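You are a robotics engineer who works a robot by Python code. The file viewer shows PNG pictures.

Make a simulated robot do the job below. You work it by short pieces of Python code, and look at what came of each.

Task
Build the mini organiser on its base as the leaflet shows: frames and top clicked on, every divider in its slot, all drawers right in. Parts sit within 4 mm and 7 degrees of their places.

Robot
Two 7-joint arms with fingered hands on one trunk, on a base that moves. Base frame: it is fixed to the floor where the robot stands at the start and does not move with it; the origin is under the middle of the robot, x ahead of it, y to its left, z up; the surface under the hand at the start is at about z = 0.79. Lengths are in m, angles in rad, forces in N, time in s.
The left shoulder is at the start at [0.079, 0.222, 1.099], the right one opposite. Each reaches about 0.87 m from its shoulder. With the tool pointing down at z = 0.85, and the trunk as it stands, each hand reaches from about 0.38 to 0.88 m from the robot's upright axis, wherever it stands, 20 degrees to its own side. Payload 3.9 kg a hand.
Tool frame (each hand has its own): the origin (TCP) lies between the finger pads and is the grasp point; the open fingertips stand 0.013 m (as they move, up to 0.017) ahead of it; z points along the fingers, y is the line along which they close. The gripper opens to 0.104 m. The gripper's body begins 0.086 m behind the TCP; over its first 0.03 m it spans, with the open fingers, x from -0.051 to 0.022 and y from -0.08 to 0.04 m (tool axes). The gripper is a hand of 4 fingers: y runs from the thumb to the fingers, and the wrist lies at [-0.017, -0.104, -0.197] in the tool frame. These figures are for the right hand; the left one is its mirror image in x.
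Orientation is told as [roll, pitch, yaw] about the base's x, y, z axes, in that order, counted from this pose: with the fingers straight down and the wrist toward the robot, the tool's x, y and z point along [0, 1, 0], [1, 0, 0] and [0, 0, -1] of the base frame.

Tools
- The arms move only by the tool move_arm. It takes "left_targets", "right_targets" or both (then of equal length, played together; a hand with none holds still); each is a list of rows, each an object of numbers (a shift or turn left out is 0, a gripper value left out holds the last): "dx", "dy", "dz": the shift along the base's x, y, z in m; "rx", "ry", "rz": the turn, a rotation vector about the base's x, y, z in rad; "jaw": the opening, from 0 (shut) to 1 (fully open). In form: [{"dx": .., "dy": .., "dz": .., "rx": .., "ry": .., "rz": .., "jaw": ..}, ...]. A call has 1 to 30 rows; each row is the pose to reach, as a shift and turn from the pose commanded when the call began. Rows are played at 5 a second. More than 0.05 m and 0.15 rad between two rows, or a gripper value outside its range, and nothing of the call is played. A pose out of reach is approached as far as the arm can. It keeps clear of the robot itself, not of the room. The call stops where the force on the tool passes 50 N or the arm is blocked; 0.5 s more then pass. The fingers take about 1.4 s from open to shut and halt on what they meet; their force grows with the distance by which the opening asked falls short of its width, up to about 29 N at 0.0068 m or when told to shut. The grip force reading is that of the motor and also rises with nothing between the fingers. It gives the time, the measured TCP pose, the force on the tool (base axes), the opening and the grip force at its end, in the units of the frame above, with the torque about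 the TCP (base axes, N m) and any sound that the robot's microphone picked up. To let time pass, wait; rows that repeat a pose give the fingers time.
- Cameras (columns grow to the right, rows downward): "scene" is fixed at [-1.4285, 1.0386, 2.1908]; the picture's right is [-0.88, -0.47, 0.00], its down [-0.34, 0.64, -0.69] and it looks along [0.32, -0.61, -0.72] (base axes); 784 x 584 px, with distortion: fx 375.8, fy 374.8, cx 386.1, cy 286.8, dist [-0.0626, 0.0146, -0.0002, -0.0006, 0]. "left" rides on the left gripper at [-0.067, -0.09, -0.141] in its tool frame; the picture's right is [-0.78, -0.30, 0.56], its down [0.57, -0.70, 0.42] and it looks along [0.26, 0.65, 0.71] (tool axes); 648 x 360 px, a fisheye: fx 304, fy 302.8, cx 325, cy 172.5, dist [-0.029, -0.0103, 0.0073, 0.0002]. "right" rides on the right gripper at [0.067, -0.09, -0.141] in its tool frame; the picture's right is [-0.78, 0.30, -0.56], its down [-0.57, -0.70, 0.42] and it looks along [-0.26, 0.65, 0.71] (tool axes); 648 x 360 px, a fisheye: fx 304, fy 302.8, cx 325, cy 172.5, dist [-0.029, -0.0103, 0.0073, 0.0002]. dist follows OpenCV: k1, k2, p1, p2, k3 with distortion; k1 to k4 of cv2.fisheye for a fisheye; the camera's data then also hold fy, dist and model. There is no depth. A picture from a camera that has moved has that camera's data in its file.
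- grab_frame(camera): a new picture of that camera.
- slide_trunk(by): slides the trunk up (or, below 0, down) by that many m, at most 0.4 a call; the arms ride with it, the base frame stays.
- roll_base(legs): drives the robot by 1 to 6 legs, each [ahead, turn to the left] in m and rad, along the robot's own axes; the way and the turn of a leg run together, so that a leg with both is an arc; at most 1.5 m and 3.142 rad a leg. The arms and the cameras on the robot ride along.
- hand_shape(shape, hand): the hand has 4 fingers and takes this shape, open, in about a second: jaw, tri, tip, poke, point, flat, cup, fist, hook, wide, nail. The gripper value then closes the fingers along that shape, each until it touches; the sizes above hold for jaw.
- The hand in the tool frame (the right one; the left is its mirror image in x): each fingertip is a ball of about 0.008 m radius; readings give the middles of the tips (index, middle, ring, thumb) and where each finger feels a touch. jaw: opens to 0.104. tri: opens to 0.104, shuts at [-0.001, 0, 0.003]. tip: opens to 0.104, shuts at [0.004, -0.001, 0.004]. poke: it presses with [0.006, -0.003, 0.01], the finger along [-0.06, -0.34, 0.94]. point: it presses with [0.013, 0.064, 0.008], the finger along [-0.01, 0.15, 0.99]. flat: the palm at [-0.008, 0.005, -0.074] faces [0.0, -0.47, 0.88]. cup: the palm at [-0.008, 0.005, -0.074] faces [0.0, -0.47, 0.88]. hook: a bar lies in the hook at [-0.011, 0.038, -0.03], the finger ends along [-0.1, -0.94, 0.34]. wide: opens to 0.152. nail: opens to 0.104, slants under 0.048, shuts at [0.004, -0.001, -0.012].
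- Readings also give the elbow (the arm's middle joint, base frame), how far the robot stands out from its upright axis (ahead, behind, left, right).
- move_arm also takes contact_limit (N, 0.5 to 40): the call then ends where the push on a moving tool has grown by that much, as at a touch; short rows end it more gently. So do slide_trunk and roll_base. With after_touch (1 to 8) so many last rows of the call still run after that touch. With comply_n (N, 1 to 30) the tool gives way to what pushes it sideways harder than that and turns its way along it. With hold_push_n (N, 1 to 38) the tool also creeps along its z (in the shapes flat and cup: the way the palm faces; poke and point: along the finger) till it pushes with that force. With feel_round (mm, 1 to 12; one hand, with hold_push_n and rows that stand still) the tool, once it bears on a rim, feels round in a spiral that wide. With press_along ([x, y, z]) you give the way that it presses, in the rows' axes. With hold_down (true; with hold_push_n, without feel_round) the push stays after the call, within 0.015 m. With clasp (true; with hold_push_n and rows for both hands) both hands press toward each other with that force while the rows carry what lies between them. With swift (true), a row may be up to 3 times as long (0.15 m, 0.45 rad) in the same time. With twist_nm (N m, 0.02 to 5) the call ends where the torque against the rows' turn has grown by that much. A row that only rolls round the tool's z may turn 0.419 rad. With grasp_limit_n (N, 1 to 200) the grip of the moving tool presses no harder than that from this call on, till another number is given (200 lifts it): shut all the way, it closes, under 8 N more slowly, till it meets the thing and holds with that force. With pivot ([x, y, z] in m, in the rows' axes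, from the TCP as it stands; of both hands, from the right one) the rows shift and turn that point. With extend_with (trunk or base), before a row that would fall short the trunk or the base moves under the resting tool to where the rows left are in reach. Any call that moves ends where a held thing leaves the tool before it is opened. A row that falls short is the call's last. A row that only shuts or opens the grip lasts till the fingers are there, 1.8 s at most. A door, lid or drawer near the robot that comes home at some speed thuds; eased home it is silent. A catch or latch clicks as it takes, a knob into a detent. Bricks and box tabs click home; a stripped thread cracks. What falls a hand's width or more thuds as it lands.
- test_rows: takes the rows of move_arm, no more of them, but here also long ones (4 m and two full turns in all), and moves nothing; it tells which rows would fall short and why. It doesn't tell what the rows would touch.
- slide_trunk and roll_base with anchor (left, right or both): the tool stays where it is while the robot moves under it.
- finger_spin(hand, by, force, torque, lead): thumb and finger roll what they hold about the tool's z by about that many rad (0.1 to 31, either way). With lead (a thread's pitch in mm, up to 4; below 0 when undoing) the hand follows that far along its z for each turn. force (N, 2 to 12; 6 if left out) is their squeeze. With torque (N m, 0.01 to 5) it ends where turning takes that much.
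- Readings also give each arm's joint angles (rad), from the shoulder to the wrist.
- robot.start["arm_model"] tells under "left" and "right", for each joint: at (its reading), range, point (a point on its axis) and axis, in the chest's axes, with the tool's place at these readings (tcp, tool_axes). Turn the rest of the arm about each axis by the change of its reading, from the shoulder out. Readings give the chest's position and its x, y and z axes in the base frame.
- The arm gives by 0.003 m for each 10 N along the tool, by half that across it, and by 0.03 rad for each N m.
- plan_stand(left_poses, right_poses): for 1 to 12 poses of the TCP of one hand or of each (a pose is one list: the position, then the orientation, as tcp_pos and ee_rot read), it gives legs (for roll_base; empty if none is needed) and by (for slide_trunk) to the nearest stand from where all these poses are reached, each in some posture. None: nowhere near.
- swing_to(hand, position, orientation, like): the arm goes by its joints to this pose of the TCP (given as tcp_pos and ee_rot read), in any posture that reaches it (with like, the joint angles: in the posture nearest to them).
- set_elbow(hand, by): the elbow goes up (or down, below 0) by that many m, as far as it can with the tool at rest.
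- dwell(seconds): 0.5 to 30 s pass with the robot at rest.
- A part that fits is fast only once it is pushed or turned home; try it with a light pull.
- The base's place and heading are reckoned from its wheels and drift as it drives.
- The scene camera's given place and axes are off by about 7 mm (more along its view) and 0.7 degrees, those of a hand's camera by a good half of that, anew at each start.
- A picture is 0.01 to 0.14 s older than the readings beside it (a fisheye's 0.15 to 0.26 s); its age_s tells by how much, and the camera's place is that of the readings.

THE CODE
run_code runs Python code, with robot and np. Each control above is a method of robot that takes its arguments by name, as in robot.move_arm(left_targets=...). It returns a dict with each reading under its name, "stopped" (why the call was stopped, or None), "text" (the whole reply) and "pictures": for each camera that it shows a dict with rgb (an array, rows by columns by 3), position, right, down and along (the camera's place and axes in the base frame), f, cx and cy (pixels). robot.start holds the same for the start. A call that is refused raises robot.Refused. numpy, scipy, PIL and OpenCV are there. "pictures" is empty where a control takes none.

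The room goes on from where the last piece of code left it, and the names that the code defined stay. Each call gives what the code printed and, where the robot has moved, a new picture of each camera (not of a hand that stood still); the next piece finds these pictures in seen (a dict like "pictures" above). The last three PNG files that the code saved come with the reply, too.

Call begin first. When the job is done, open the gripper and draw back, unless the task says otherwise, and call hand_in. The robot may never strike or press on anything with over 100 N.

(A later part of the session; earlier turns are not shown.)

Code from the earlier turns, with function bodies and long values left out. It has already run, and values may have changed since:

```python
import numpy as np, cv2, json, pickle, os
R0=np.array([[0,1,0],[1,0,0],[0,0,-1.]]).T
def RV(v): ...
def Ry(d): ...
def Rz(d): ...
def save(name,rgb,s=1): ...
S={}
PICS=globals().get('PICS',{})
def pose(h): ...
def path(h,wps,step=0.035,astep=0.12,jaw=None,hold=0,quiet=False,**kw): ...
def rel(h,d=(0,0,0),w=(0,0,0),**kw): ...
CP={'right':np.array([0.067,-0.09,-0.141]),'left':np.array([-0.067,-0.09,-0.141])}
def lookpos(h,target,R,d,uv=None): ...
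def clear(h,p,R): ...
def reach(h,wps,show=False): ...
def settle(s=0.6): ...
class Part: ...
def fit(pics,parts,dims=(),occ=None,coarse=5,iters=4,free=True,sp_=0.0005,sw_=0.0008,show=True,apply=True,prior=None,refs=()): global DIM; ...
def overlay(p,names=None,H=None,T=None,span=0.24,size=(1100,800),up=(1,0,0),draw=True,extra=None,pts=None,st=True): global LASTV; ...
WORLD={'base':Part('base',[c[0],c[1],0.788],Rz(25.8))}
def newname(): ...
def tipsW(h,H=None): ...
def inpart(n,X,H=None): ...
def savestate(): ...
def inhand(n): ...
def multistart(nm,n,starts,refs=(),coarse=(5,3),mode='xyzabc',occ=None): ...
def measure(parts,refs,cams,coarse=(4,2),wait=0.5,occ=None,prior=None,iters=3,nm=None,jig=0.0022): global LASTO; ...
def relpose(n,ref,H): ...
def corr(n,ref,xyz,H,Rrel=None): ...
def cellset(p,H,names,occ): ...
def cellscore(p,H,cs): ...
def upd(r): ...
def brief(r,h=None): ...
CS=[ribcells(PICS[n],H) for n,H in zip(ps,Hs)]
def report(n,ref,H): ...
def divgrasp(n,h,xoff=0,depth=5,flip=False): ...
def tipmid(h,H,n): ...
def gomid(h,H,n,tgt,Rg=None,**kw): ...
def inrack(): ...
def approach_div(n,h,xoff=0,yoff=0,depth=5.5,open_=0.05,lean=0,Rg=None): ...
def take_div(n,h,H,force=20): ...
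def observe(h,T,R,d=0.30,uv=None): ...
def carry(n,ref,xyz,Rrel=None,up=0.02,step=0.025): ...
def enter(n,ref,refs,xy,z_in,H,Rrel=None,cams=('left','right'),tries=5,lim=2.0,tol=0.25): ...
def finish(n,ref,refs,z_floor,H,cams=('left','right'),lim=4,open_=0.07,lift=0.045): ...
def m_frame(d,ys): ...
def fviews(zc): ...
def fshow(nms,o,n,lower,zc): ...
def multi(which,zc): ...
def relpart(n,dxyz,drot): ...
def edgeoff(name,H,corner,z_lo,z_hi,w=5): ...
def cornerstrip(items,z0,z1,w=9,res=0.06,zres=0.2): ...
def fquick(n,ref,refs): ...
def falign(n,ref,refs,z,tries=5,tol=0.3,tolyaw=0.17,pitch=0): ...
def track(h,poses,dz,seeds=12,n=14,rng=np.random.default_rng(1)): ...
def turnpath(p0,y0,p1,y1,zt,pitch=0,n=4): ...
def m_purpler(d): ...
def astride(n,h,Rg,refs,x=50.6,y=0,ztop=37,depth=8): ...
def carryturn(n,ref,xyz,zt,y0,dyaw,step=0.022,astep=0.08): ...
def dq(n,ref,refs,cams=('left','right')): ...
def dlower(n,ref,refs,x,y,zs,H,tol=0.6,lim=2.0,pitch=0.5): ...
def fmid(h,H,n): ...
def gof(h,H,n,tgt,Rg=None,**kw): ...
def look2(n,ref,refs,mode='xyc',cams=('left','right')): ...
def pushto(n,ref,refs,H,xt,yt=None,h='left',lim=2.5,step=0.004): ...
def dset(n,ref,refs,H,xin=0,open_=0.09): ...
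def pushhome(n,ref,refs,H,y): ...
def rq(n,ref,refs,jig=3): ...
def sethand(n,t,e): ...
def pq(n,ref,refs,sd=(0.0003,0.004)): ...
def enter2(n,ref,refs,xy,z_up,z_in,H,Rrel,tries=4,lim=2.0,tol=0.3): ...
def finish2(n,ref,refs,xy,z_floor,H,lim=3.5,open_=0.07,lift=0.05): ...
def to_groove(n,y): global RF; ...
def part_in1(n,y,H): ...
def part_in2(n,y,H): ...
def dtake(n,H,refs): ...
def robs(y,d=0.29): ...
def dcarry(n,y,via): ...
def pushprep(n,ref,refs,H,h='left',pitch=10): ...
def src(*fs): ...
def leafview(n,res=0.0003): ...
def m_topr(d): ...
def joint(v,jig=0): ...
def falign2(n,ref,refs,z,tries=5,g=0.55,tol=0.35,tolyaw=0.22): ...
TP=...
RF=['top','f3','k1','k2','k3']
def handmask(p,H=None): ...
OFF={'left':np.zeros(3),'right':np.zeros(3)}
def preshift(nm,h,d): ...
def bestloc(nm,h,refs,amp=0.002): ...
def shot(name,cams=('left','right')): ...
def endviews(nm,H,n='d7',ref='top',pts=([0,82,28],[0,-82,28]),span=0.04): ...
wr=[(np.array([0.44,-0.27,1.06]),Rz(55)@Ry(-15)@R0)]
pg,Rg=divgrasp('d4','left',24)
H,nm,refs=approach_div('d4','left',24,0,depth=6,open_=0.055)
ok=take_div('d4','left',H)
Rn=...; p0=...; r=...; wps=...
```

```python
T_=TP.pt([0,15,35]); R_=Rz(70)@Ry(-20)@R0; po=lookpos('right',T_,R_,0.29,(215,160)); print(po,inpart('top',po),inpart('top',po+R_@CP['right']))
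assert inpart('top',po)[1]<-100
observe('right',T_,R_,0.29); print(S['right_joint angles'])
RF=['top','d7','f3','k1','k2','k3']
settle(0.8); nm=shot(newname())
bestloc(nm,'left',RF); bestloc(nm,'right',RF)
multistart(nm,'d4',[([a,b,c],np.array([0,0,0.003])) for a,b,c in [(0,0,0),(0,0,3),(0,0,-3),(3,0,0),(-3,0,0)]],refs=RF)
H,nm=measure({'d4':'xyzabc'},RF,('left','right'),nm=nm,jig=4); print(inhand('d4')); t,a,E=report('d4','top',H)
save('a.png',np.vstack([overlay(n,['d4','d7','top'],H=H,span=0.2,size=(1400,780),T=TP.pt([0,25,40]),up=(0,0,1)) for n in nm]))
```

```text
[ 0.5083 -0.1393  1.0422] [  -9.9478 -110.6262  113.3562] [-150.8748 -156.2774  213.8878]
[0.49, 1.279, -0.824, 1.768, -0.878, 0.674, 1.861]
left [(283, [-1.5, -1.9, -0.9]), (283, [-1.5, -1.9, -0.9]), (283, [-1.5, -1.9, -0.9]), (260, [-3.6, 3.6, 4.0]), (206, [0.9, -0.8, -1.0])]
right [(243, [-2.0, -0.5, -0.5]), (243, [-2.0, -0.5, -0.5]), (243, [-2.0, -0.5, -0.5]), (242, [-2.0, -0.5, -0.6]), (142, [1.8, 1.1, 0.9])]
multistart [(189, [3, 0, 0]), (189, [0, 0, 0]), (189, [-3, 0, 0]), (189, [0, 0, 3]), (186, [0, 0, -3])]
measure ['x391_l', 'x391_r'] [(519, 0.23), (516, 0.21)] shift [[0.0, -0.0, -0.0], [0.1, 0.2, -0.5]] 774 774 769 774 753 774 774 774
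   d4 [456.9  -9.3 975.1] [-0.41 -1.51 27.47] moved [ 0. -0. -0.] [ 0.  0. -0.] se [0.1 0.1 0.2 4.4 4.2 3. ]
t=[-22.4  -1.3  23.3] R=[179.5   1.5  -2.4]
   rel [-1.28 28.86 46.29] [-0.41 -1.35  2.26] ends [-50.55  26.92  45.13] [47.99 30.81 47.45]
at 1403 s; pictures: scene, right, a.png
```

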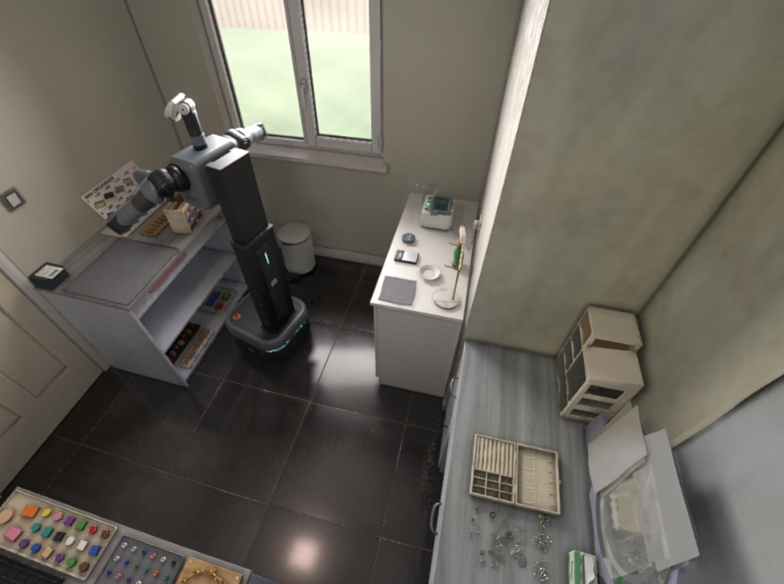

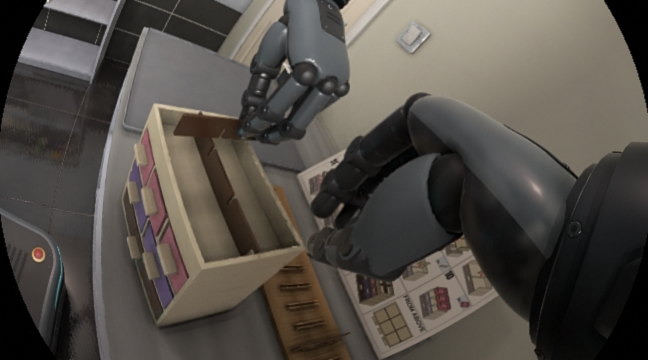

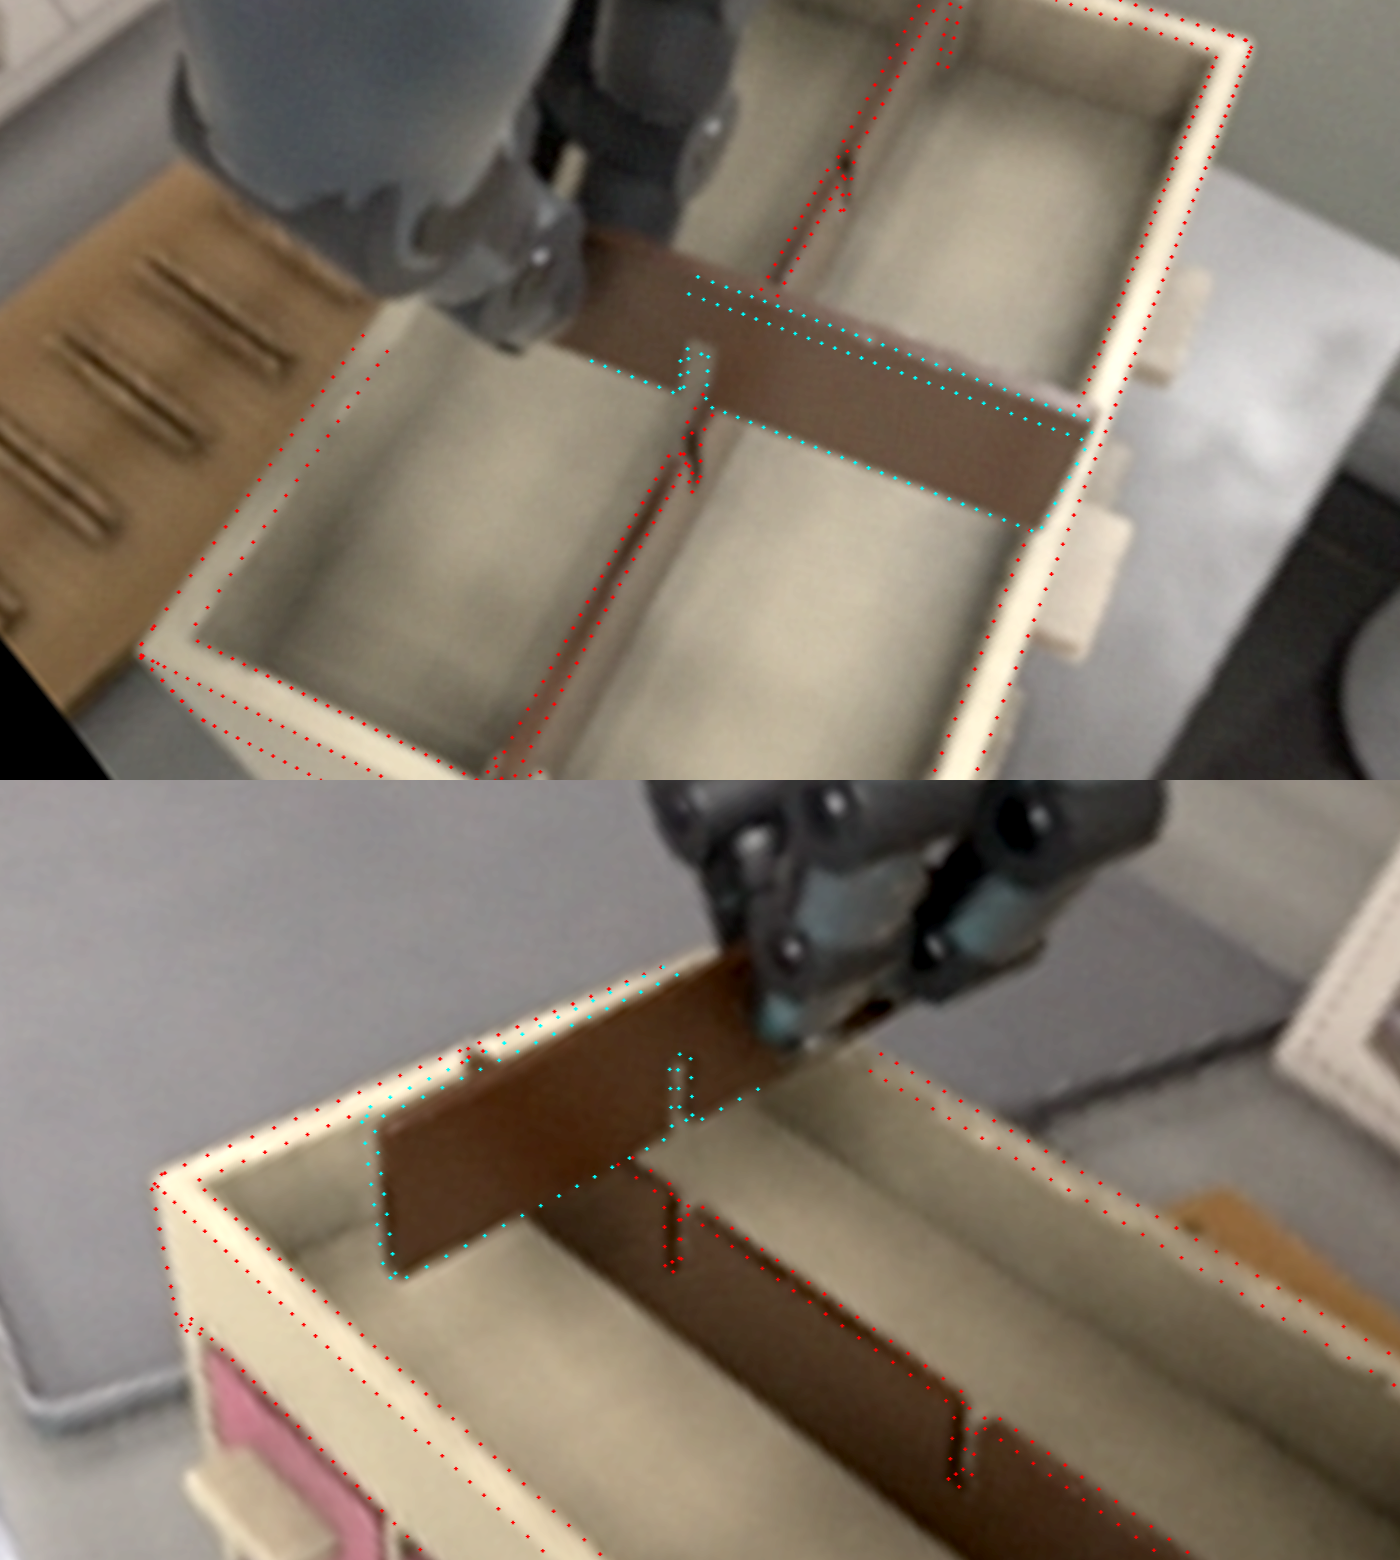

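```python
P0=WORLD['d4'].copy(); res=[]
for roll in(0,3,5,7,9,-4):
    Q=RV(P0.R[:,0]*np.radians(roll)); WORLD['d4']=Part(P0.kind,P0.t,Q@P0.R,'left')
    o=fit(nm,{'d4':'xyzabc'},refs=RF,coarse=0,iters=5,show=False,sp_=0.001,sw_=0.0013)
    if not res: CS=[cellset(PICS[x],o['H'][i],['d4'],None) for i,x in enumerate(nm)]
    s=sum(cellscore(PICS[x],o['H'][i],CS[i]) for i,x in enumerate(nm)); res.append((s,WORLD['d4'].copy())); print(roll,round(s),inhand('d4'))
WORLD['d4']=max(res,key=lambda r:r[0])[1]
H,nm=measure({'d4':'xyzabc'},RF,('left','right'),nm=nm,jig=0,coarse=0); print(inhand('d4')); t,a,E=report('d4','top',H)
save('a.png',np.hstack([overlay(n,['d4','d7','top'],H=H,span=0.1,size=(780,700),T=TP.pt([-15,29,50]),up=(0,0,1)) for n in nm]))
```

```text
0 114 t=[-22.4  -1.3  23.3] R=[179.5   1.5  -2.4]
3 125 t=[-22.5  -1.3  23.3] R=[-174.1    1.5   -2.4]
5 125 t=[-22.5  -1.3  23.3] R=[-174.1    1.5   -2.4]
7 125 t=[-22.5  -1.3  23.3] R=[-174.     1.5   -2.4]
9 125 t=[-22.5  -1.3  23.3] R=[-174.     1.5   -2.4]
-4 114 t=[-22.4  -1.3  23.3] R=[179.5   1.5  -2.4]
measure ['x391_l', 'x391_r'] [(514, 0.23), (518, 0.21)] shift [[0.0, -0.0, -0.0], [0.1, 0.2, -0.4]] 790
   d4 [456.8  -9.3 975.1] [ 6.07 -1.51 27.46] moved [ 0. -0. -0.] [ 0.  0. -0.] se [0.1 0.1 0.2 4.8 4.4 3. ]
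t=[-22.5  -1.3  23.3] R=[-174.1    1.5   -2.4]
   rel [-1.39 28.94 46.3 ] [ 6.08 -1.35  2.26] ends [-50.66  27.    45.13] [47.88 30.88 47.46]
at 1403 s; pictures: a.png
```

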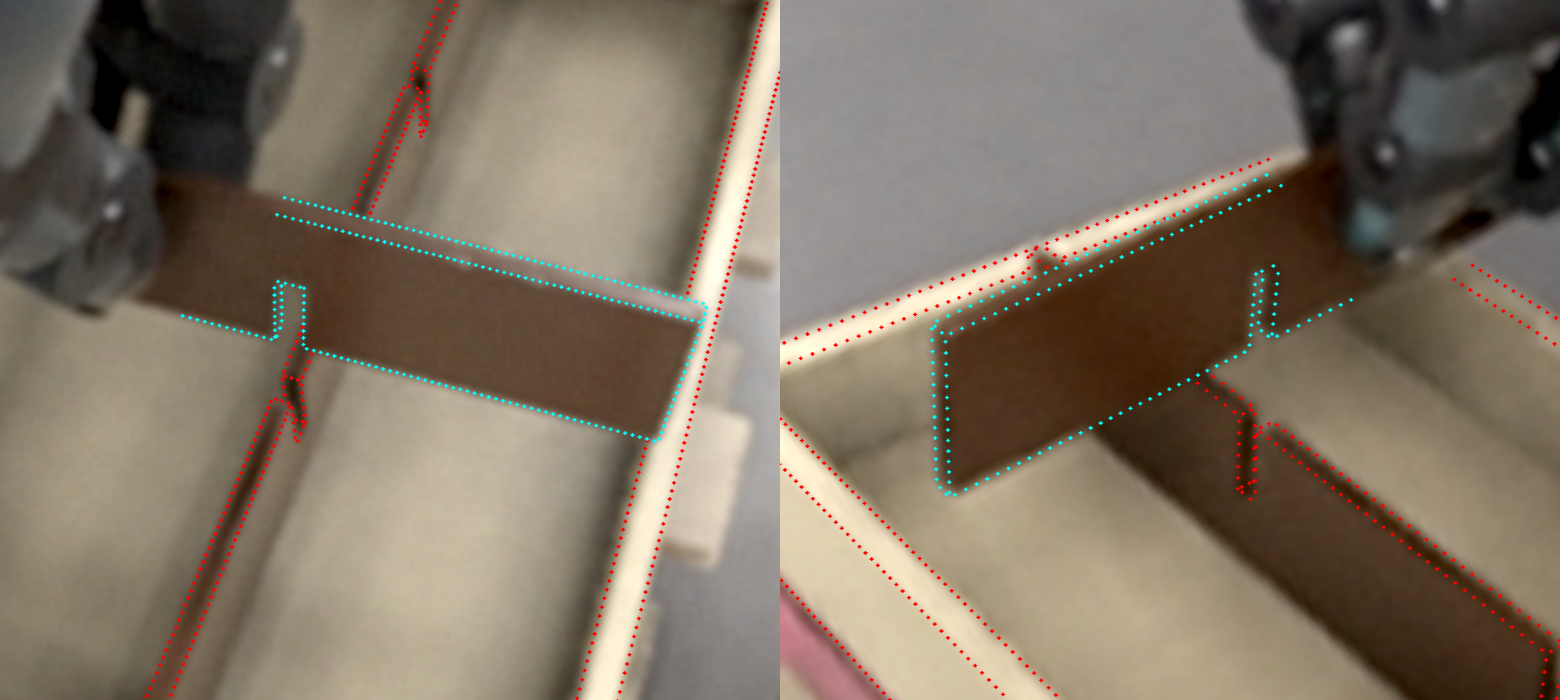

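```python
YC=29.7
def xalign(n,H,yc,z,tries=4,tol=0.3,first=1.0):
    h=WORLD[n].hand; t,a=relpose(n,'top',H); nm=None
    for k in range(tries):
        if k or first is None:
            if abs(t[0])<tol and abs(t[1]-yc)<tol and abs(a[2])<0.6 and abs(a[1])<0.6 and abs(a[0])<1.2: break
        g=first if (k==0 and first) else 0.65
        d,w=corr(n,'top',[0,yc,z if (k==0 and first) else t[2]],H); assert np.linalg.norm(d)<0.02
        rel(h,d*g,w*g,step=0.005,astep=0.035,hold=1,quiet=True,**({'contact_limit':2.5} if k==0 and first else {}))
        H,nm,t,a,E=pq(n,'top',RF,sd=(0.0004,0.006))
    return H,nm,t,a
H,nm,t,a=xalign('d4',H,YC,35.5,tries=5)
def xviews(n,nm,H,yc,z=32):
    return np.vstack([np.hstack([overlay(x,[n,'d7','top'],H=H,size=(780,500),span=0.085,T=WORLD['top'].pt([-18,yc,z]),up=(0,0,1),draw=dr) for dr in(False,True)]) for x in nm])
save('a.png',xviews('d4',nm,H,YC,38))
```

```text
measure ['x392_l', 'x392_r'] [(536, 0.22), (523, 0.21)] shift [[0.1, 0.4, 0.1], [0.5, -0.2, -0.5]] 779 779 763 759
   d4 [457.8  -8.2 964.3] [ 0.1  -0.06 25.63] moved [-0.1 -0.1 -0.1] [-0.  -0.1  0.1] se [0.1 0.1 0.1 3.6 3.5 2.8]
    t=[-22.6  -1.4  23.2] R=[-174.1    1.4   -2.4] F [0.0, 0.9, -0.1]   rel [ 0.01 29.48 35.41] [0.1  0.11 0.42] ends [-49.31  29.12  35.51] [49.33 29.84 35.32]
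at 1405 s; pictures: scene, left, a.png
```

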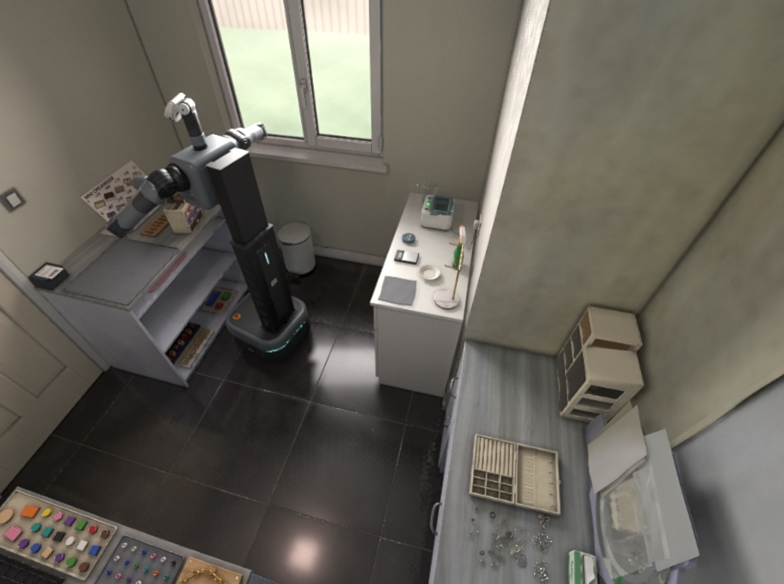

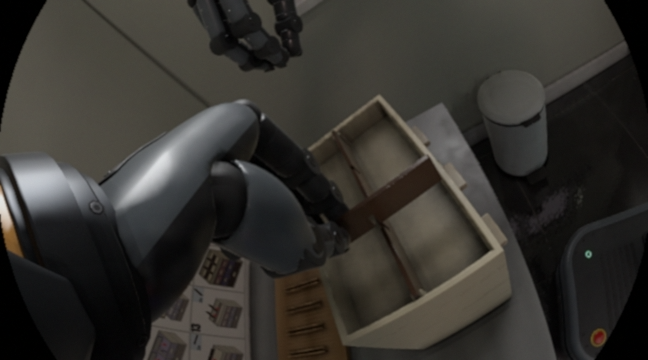

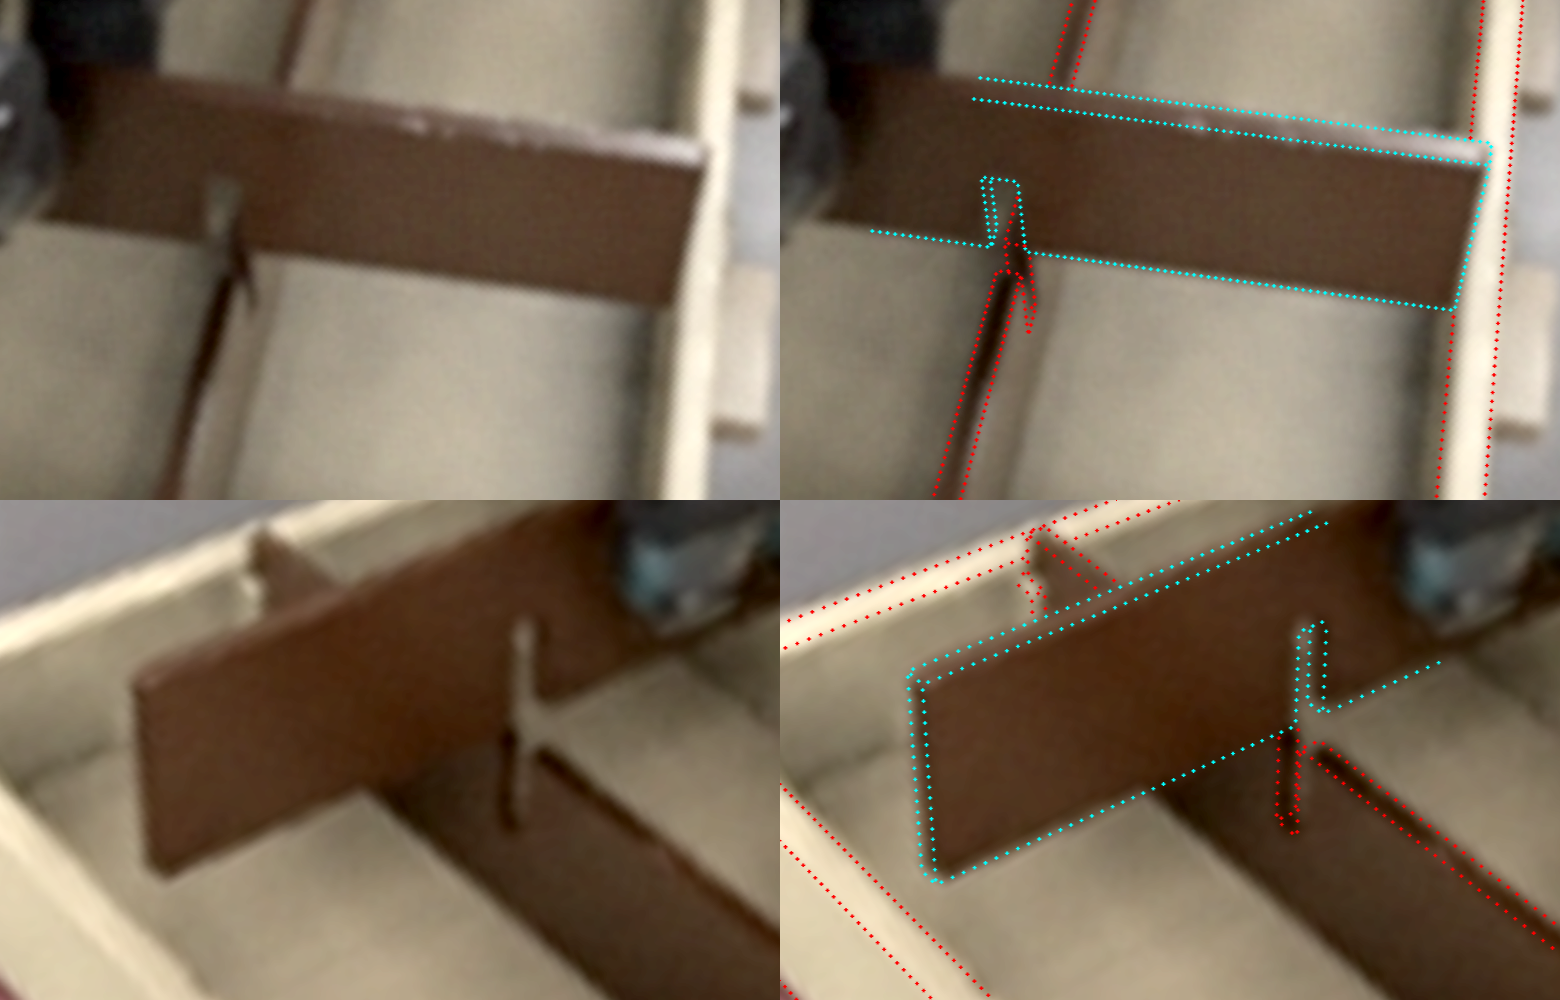

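```python
def xdown(n,H,yc,z,lim=2.0):
    h=WORLD[n].hand; t,a=relpose(n,'top',H)
    r=rel(h,TP.R@np.array([-t[0]*0.6,(yc-t[1])*0.6,z-t[2]])*1e-3,step=0.003,contact_limit=lim,hold=1)
    H,nm,t,a,E=pq(n,'top',RF,sd=(0.0005,0.008)); return H,nm,t,a,r
H,nm,t,a,r=xdown('d4',H,YC,23)
if not r['stopped'] and t[2]<25:
    H,nm2,t,a=xalign('d4',H,YC,23,first=None,tries=3,tol=0.4); nm=nm2 or nm
    H,nm,t,a,r=xdown('d4',H,YC,15)
save('a.png',xviews('d4',nm,H,YC,26))
```

```text
t=1406.6 | STOP: stopped in row 6 (left hand): the force on the tool changed by as much as was asked; the commanded pose now li | l p=[479.5, 3.2, 975.3] rpy=[-1.2, -6.1, -66.9] F=[1.0, -0.8, 0.6] gap=0.0 gf=20.3 | touch [[-7, 2, 4], [11, 1, 3], None, [1, -2, 2]]
measure ['x393_l', 'x393_r'] [(578, 0.23), (512, 0.22)] shift [[-0.5, 0.7, 0.6], [0.5, 0.3, -0.7]] 761 759 751 752
   d4 [457.7  -8.5 953.5] [ 0.21  0.74 26.24] moved [-0.4  0.1 -0.9] [ 0.1 -0.6 -0.6] se [0.1 0.1 0.2 4.  5.  3.7]
    t=[-23.   -1.3  22.4] R=[-174.     0.8   -3. ] F [0.6, 0.3, 0.9]   rel [-0.25 29.24 24.7 ] [0.21 0.91 1.03] ends [-49.56  28.35  25.48] [49.06 30.13 23.92]
at 1407 s; pictures: scene, left, a.png
```

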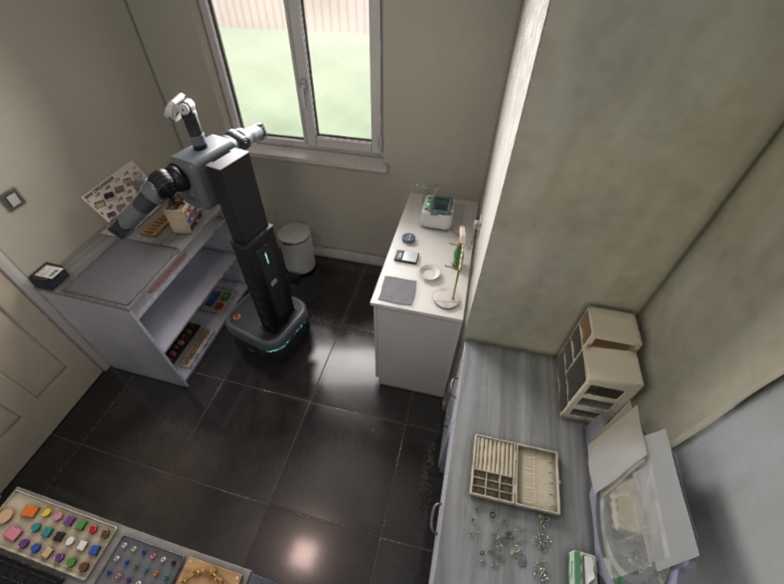

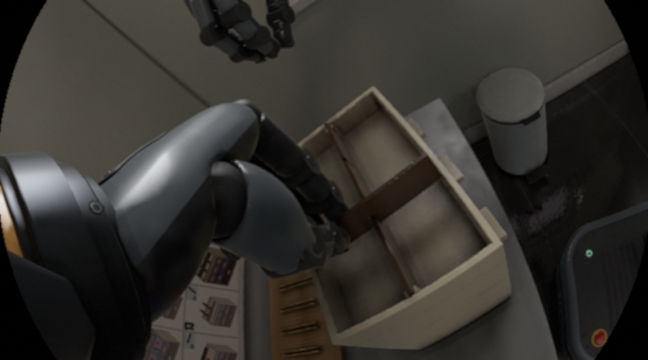

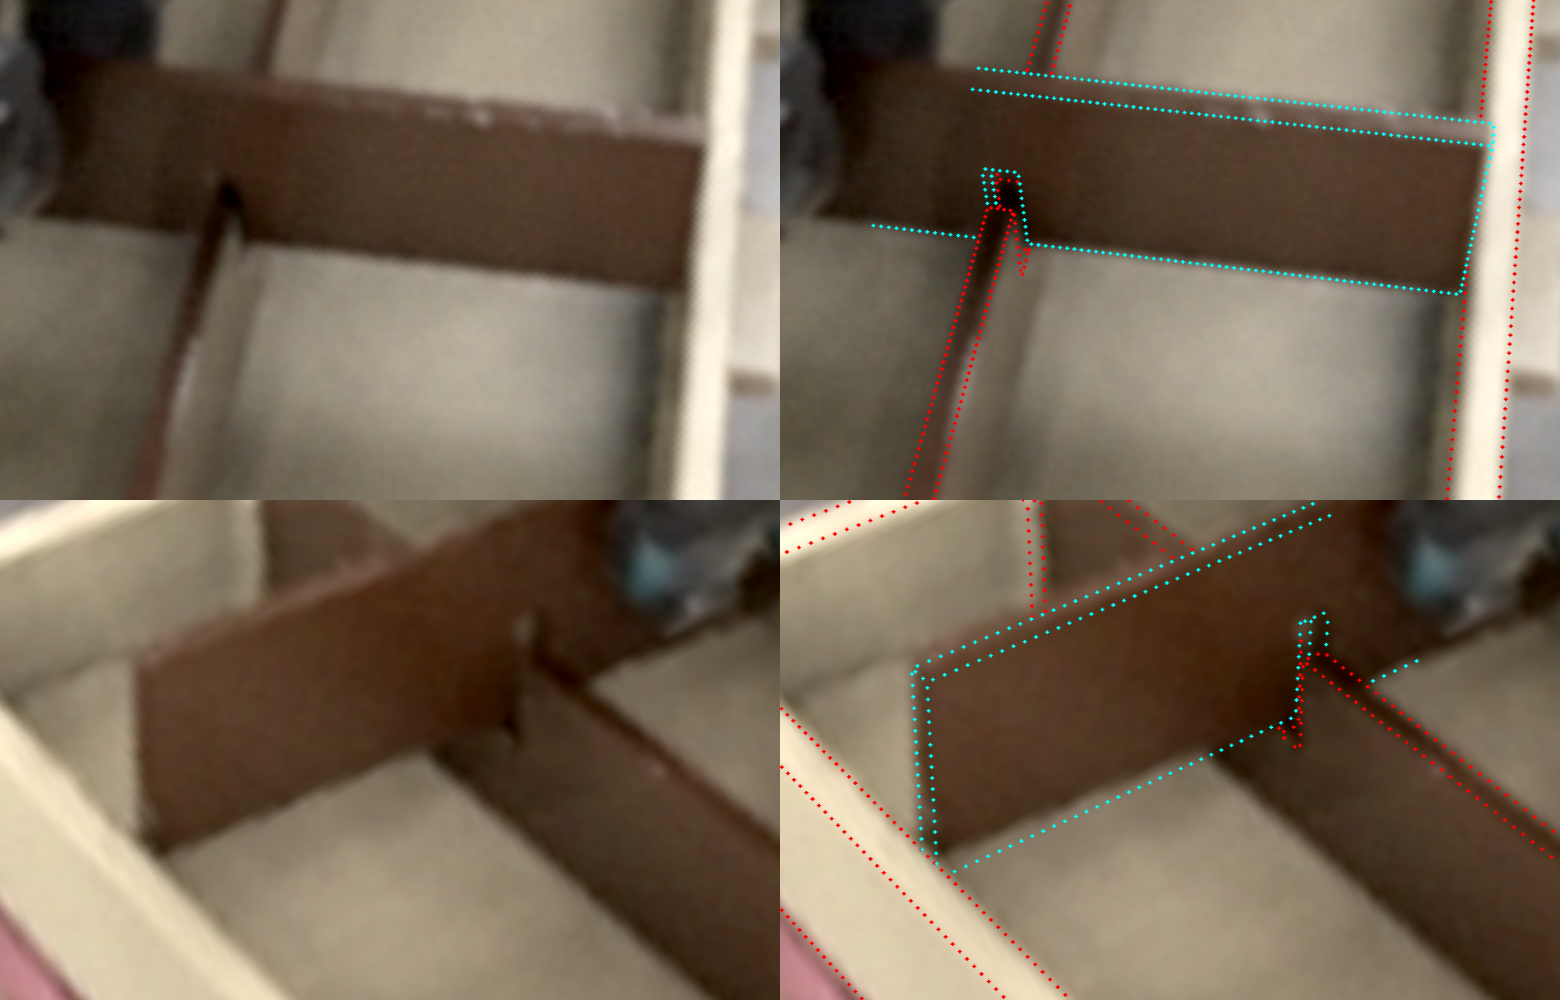

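```python
def bestfit(n,nm,starts,piv=np.array([0,0,0.003]),show=True):
    P0=WORLD[n].copy(); res=[]; CS=None
    for rv in starts:
        Q=RV(np.radians(rv)); WORLD[n]=Part(P0.kind,piv+Q@(P0.t-piv),Q@P0.R,P0.hand)
        o=fit(nm,{n:'xyzabc'},refs=RF,coarse=0,iters=5,show=False,sp_=0.001,sw_=0.0013)
        if CS is None: CS=[cellset(PICS[x],o['H'][i],[n],None) for i,x in enumerate(nm)]
        s=sum(cellscore(PICS[x],o['H'][i],CS[i]) for i,x in enumerate(nm) if CS[i]); res.append((s,WORLD[n].copy()))
        if show: print(rv,round(s),inhand(n))
    WORLD[n]=max(res,key=lambda r:r[0])[1]
    H,nm=measure({n:'xyzabc'},RF,('left','right'),nm=nm,jig=0,coarse=0); t,a,E=report(n,'top',H); return H,t,a,E
H,t,a,E=bestfit('d4',nm,[(0,0,0),(0,-1.5,0),(0,-3,0),(0,1.5,0),(0,-1.5,1),(0,-1.5,-1)])
save('a.png',xviews('d4',nm,H,YC,26))
```

```text
(0, 0, 0) 116 t=[-24.   -0.1  24.5] R=[-173.7   -2.5   -1.3]
(0, -1.5, 0) 127 t=[-23.6  -1.4  22.3] R=[-174.2   -1.2   -2.1]
(0, -3, 0) 97 t=[-23.5  -0.   21. ] R=[-173.4   -0.9   -2. ]
(0, 1.5, 0) 116 t=[-24.   -0.2  24.4] R=[-173.7   -2.3   -1.4]
(0, -1.5, 1) 127 t=[-23.6  -1.4  22.4] R=[-174.3   -1.3   -2. ]
(0, -1.5, -1) 119 t=[-23.6  -1.6  22. ] R=[-168.    -0.9   -2.1]
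measure ['x393_l', 'x393_r'] [(578, 0.23), (516, 0.22)] shift [[-0.5, 0.7, 0.6], [0.5, 0.3, -0.6]] 767
   d4 [457.2  -8.7 953.6] [-0.06  2.63 25.05] moved [-0.  0.  0.] [-0. -0.  0.] se [0.1 0.2 0.2 4.3 6.6 4.6]
   rel [-0.85 29.29 24.71] [-0.06  2.8  -0.16] ends [-50.11  29.42  27.12] [48.42 29.15 22.3 ]
at 1407 s; pictures: a.png
```

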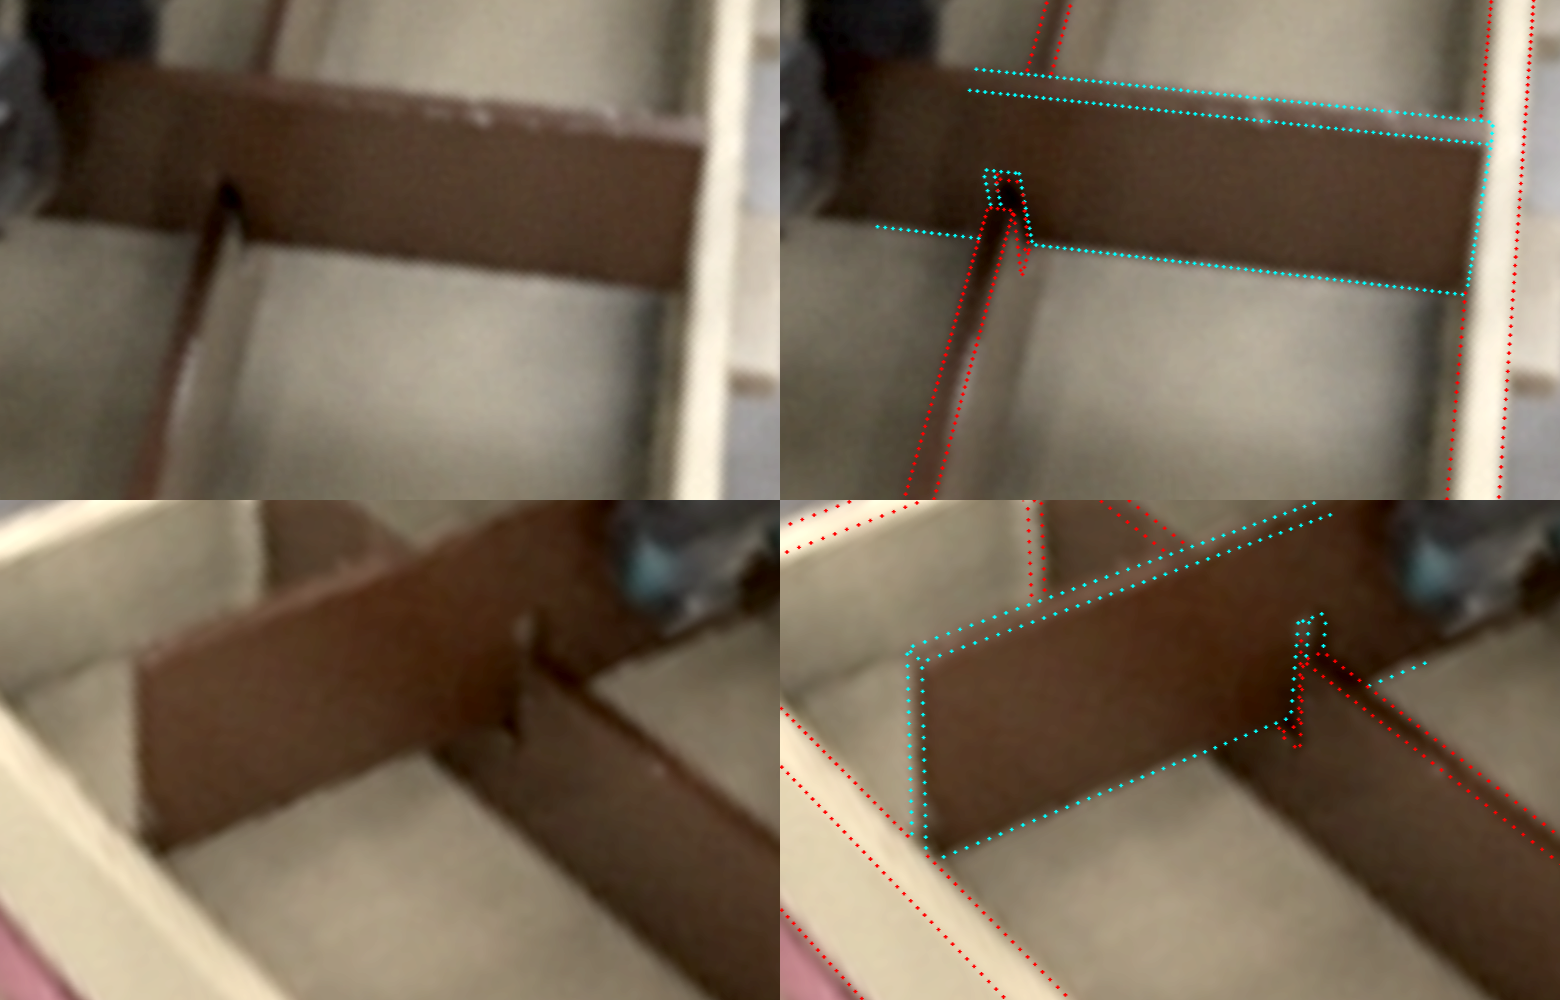

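```python
r=rel('left',TP.R@np.array([0.9,0.3,1.2])*1e-3,hold=1)
H,nm,t,a,E=pq('d4','top',RF,sd=(0.0008,0.015))
d,w=corr('d4','top',[0.15,YC,min(t[2],26)],H); print(d,np.degrees(w)); r=rel('left',d,w,astep=0.015,hold=1,contact_limit=2.0)
H,nm,t,a,E=pq('d4','top',RF,sd=(0.0008,0.015))
save('a.png',xviews('d4',nm,H,YC,26))
```

```text
t=1407.7 | l p=[480.9, 3.4, 977.2] rpy=[-1.2, -6.0, -66.8] F=[-0.5, -0.9, -0.3] gap=0.0 gf=20.7 | touch [[-7, 2, 4], [12, 1, 3], None, [1, -2, 3]]
measure ['x394_l', 'x394_r'] [(570, 0.22), (516, 0.2)] shift [[0.1, 0.7, -0.3], [0.4, 0.2, -0.6]] 782 782 781 768
   d4 [457.5  -8.7 954.2] [-0.05  0.99 25.27] moved [-0.4 -0.   0.7] [ 0.   1.6 -0.1] se [0.1 0.1 0.2 4.2 4.9 3.5]
    t=[-24.1  -1.4  23. ] R=[-174.3    0.4   -2.1] F [-0.4, -0.9, 0.0]   rel [-0.53 29.19 25.35] [-0.05  1.15  0.07] ends [-49.84  29.13  26.34] [48.79 29.25 24.36]
[-0.      0.0005  0.0005] [ 0.534  -1.0221 -0.0677]
t=1409.1 | l p=[479.6, 4.2, 976.0] rpy=[0.1, -5.9, -67.0] F=[-0.5, -0.2, -0.5] gap=0.0 gf=20.0 | touch [[-7, 2, 3], [11, 0, 3], None, [1, -2, 4]]
measure ['x395_l', 'x395_r'] [(578, 0.22), (514, 0.21)] shift [[0.1, 0.6, 1.0], [0.4, 0.2, -0.7]] 767 767 749 752
   d4 [457.2  -7.8 954. ] [-0.26  0.08 25.31] moved [-0.4 -0.1 -0.3] [-0.2 -0.3 -0.1] se [0.1 0.1 0.2 4.1 5.3 3.7]
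    t=[-24.4  -1.4  22.7] R=[-174.5    0.1   -2.2] F [-0.1, -0.3, 0.1]   rel [-0.42 30.12 25.18] [-0.26  0.25  0.1 ] ends [-49.74  30.03  25.39] [48.9  30.21 24.97]
at 1410 s; pictures: scene, a.png
```

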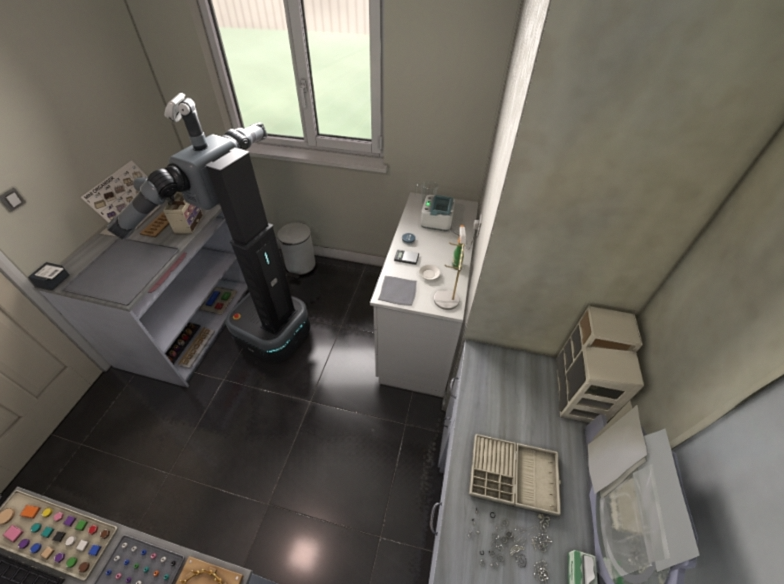

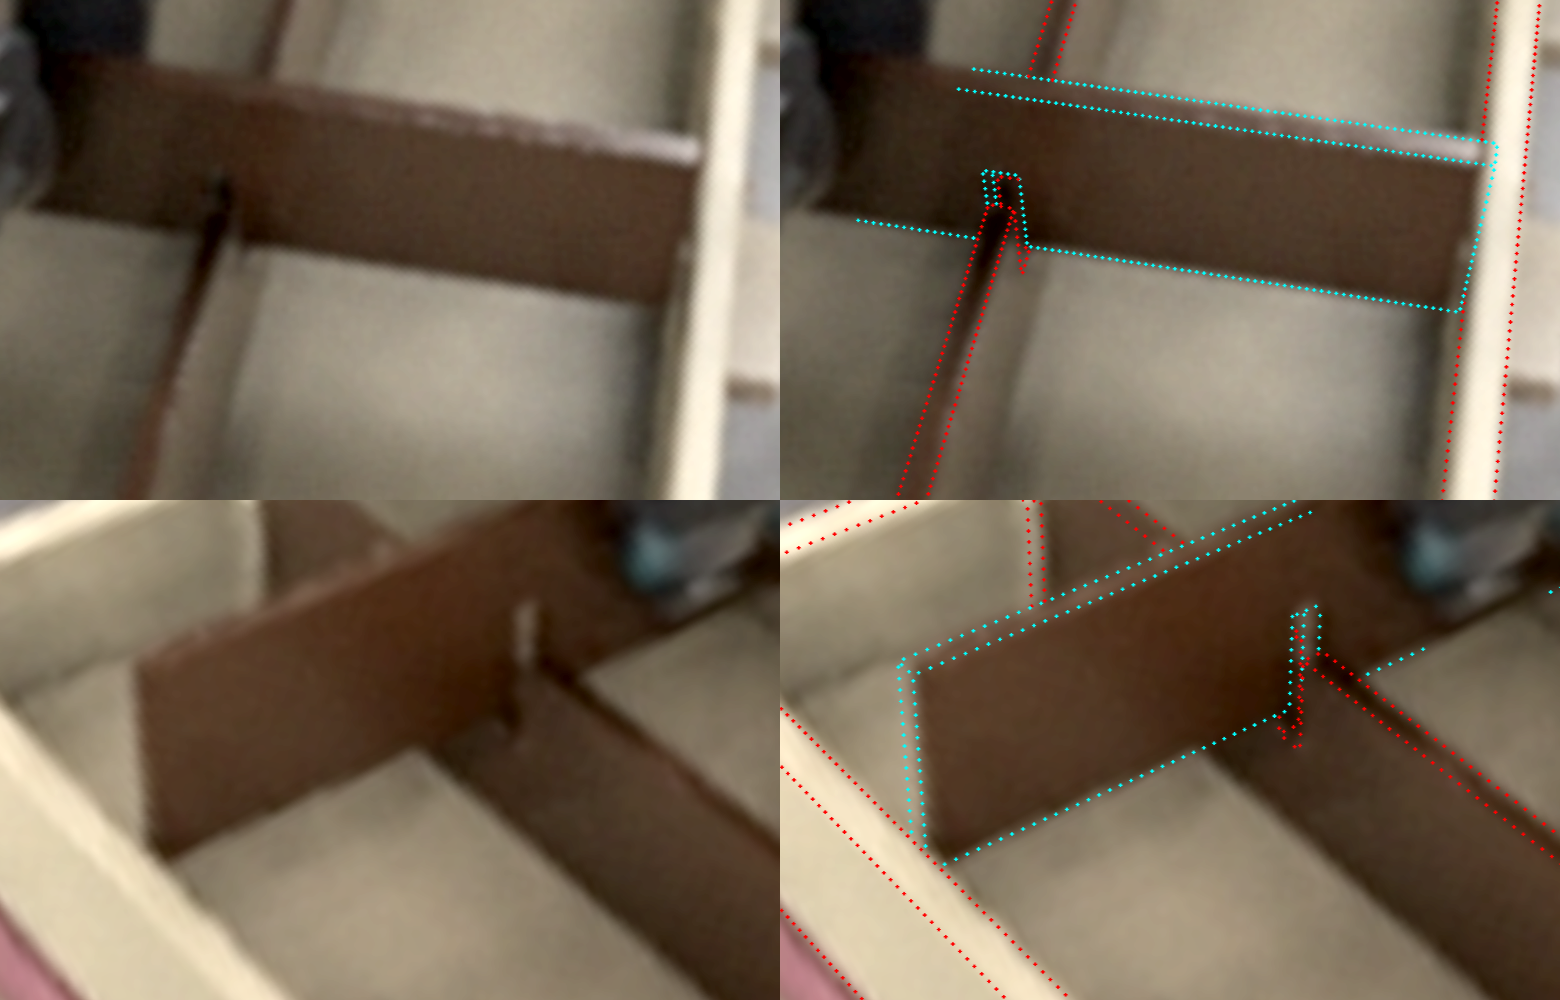

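```python
def bestfit2(n,nm,shifts):
    P0=WORLD[n].copy(); res=[]; CS=None
    for s_ in shifts:
        WORLD[n]=Part(P0.kind,P0.t+P0.R@np.array(s_)*1e-3,P0.R,P0.hand)
        o=fit(nm,{n:'xyzabc'},refs=RF,coarse=0,iters=5,show=False,sp_=0.001,sw_=0.0013)
        if CS is None: CS=[cellset(PICS[x],o['H'][i],[n],None) for i,x in enumerate(nm)]
        s=sum(cellscore(PICS[x],o['H'][i],CS[i]) for i,x in enumerate(nm) if CS[i]); res.append((s,WORLD[n].copy())); print(s_,round(s,1),inhand(n))
    WORLD[n]=max(res,key=lambda r:r[0])[1]
    H,nm=measure({n:'xyzabc'},RF,('left','right'),nm=nm,jig=0,coarse=0); t,a,E=report(n,'top',H); return H,t,a,E
H,t,a,E=bestfit2('d4',nm,[(0,0,0),(0.8,0,0),(1.5,0,0),(2.2,0,0),(1.5,0,-0.7),(1.5,0,0.7)])
save('a.png',xviews('d4',nm,H,YC,26))
```

```text
(0, 0, 0) 128.9 t=[-24.4  -1.4  22.7] R=[-174.5    0.1   -2.2]
(0.8, 0, 0) 128.9 t=[-24.5  -1.4  22.7] R=[-174.5    0.1   -2.2]
(1.5, 0, 0) 126.9 t=[-22.8  -1.6  22.6] R=[-174.5    0.2   -2.3]
(2.2, 0, 0) 126.9 t=[-22.8  -1.6  22.6] R=[-174.5    0.2   -2.3]
(1.5, 0, -0.7) 126.9 t=[-22.8  -1.6  22.6] R=[-174.5    0.2   -2.3]
(1.5, 0, 0.7) 126.9 t=[-22.8  -1.6  22.6] R=[-174.5    0.2   -2.3]
measure ['x395_l', 'x395_r'] [(578, 0.22), (515, 0.21)] shift [[0.1, 0.6, 1.0], [0.4, 0.2, -0.7]] 767
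   d4 [457.2  -7.8 954. ] [-0.28  0.11 25.31] moved [ 0.  0. -0.] [0. 0. 0.] se [0.1 0.1 0.2 4.3 5.9 4. ]
   rel [-0.43 30.12 25.17] [-0.28  0.27  0.1 ] ends [-49.75  30.03  25.41] [48.89 30.21 24.94]
at 1410 s; pictures: a.png
```

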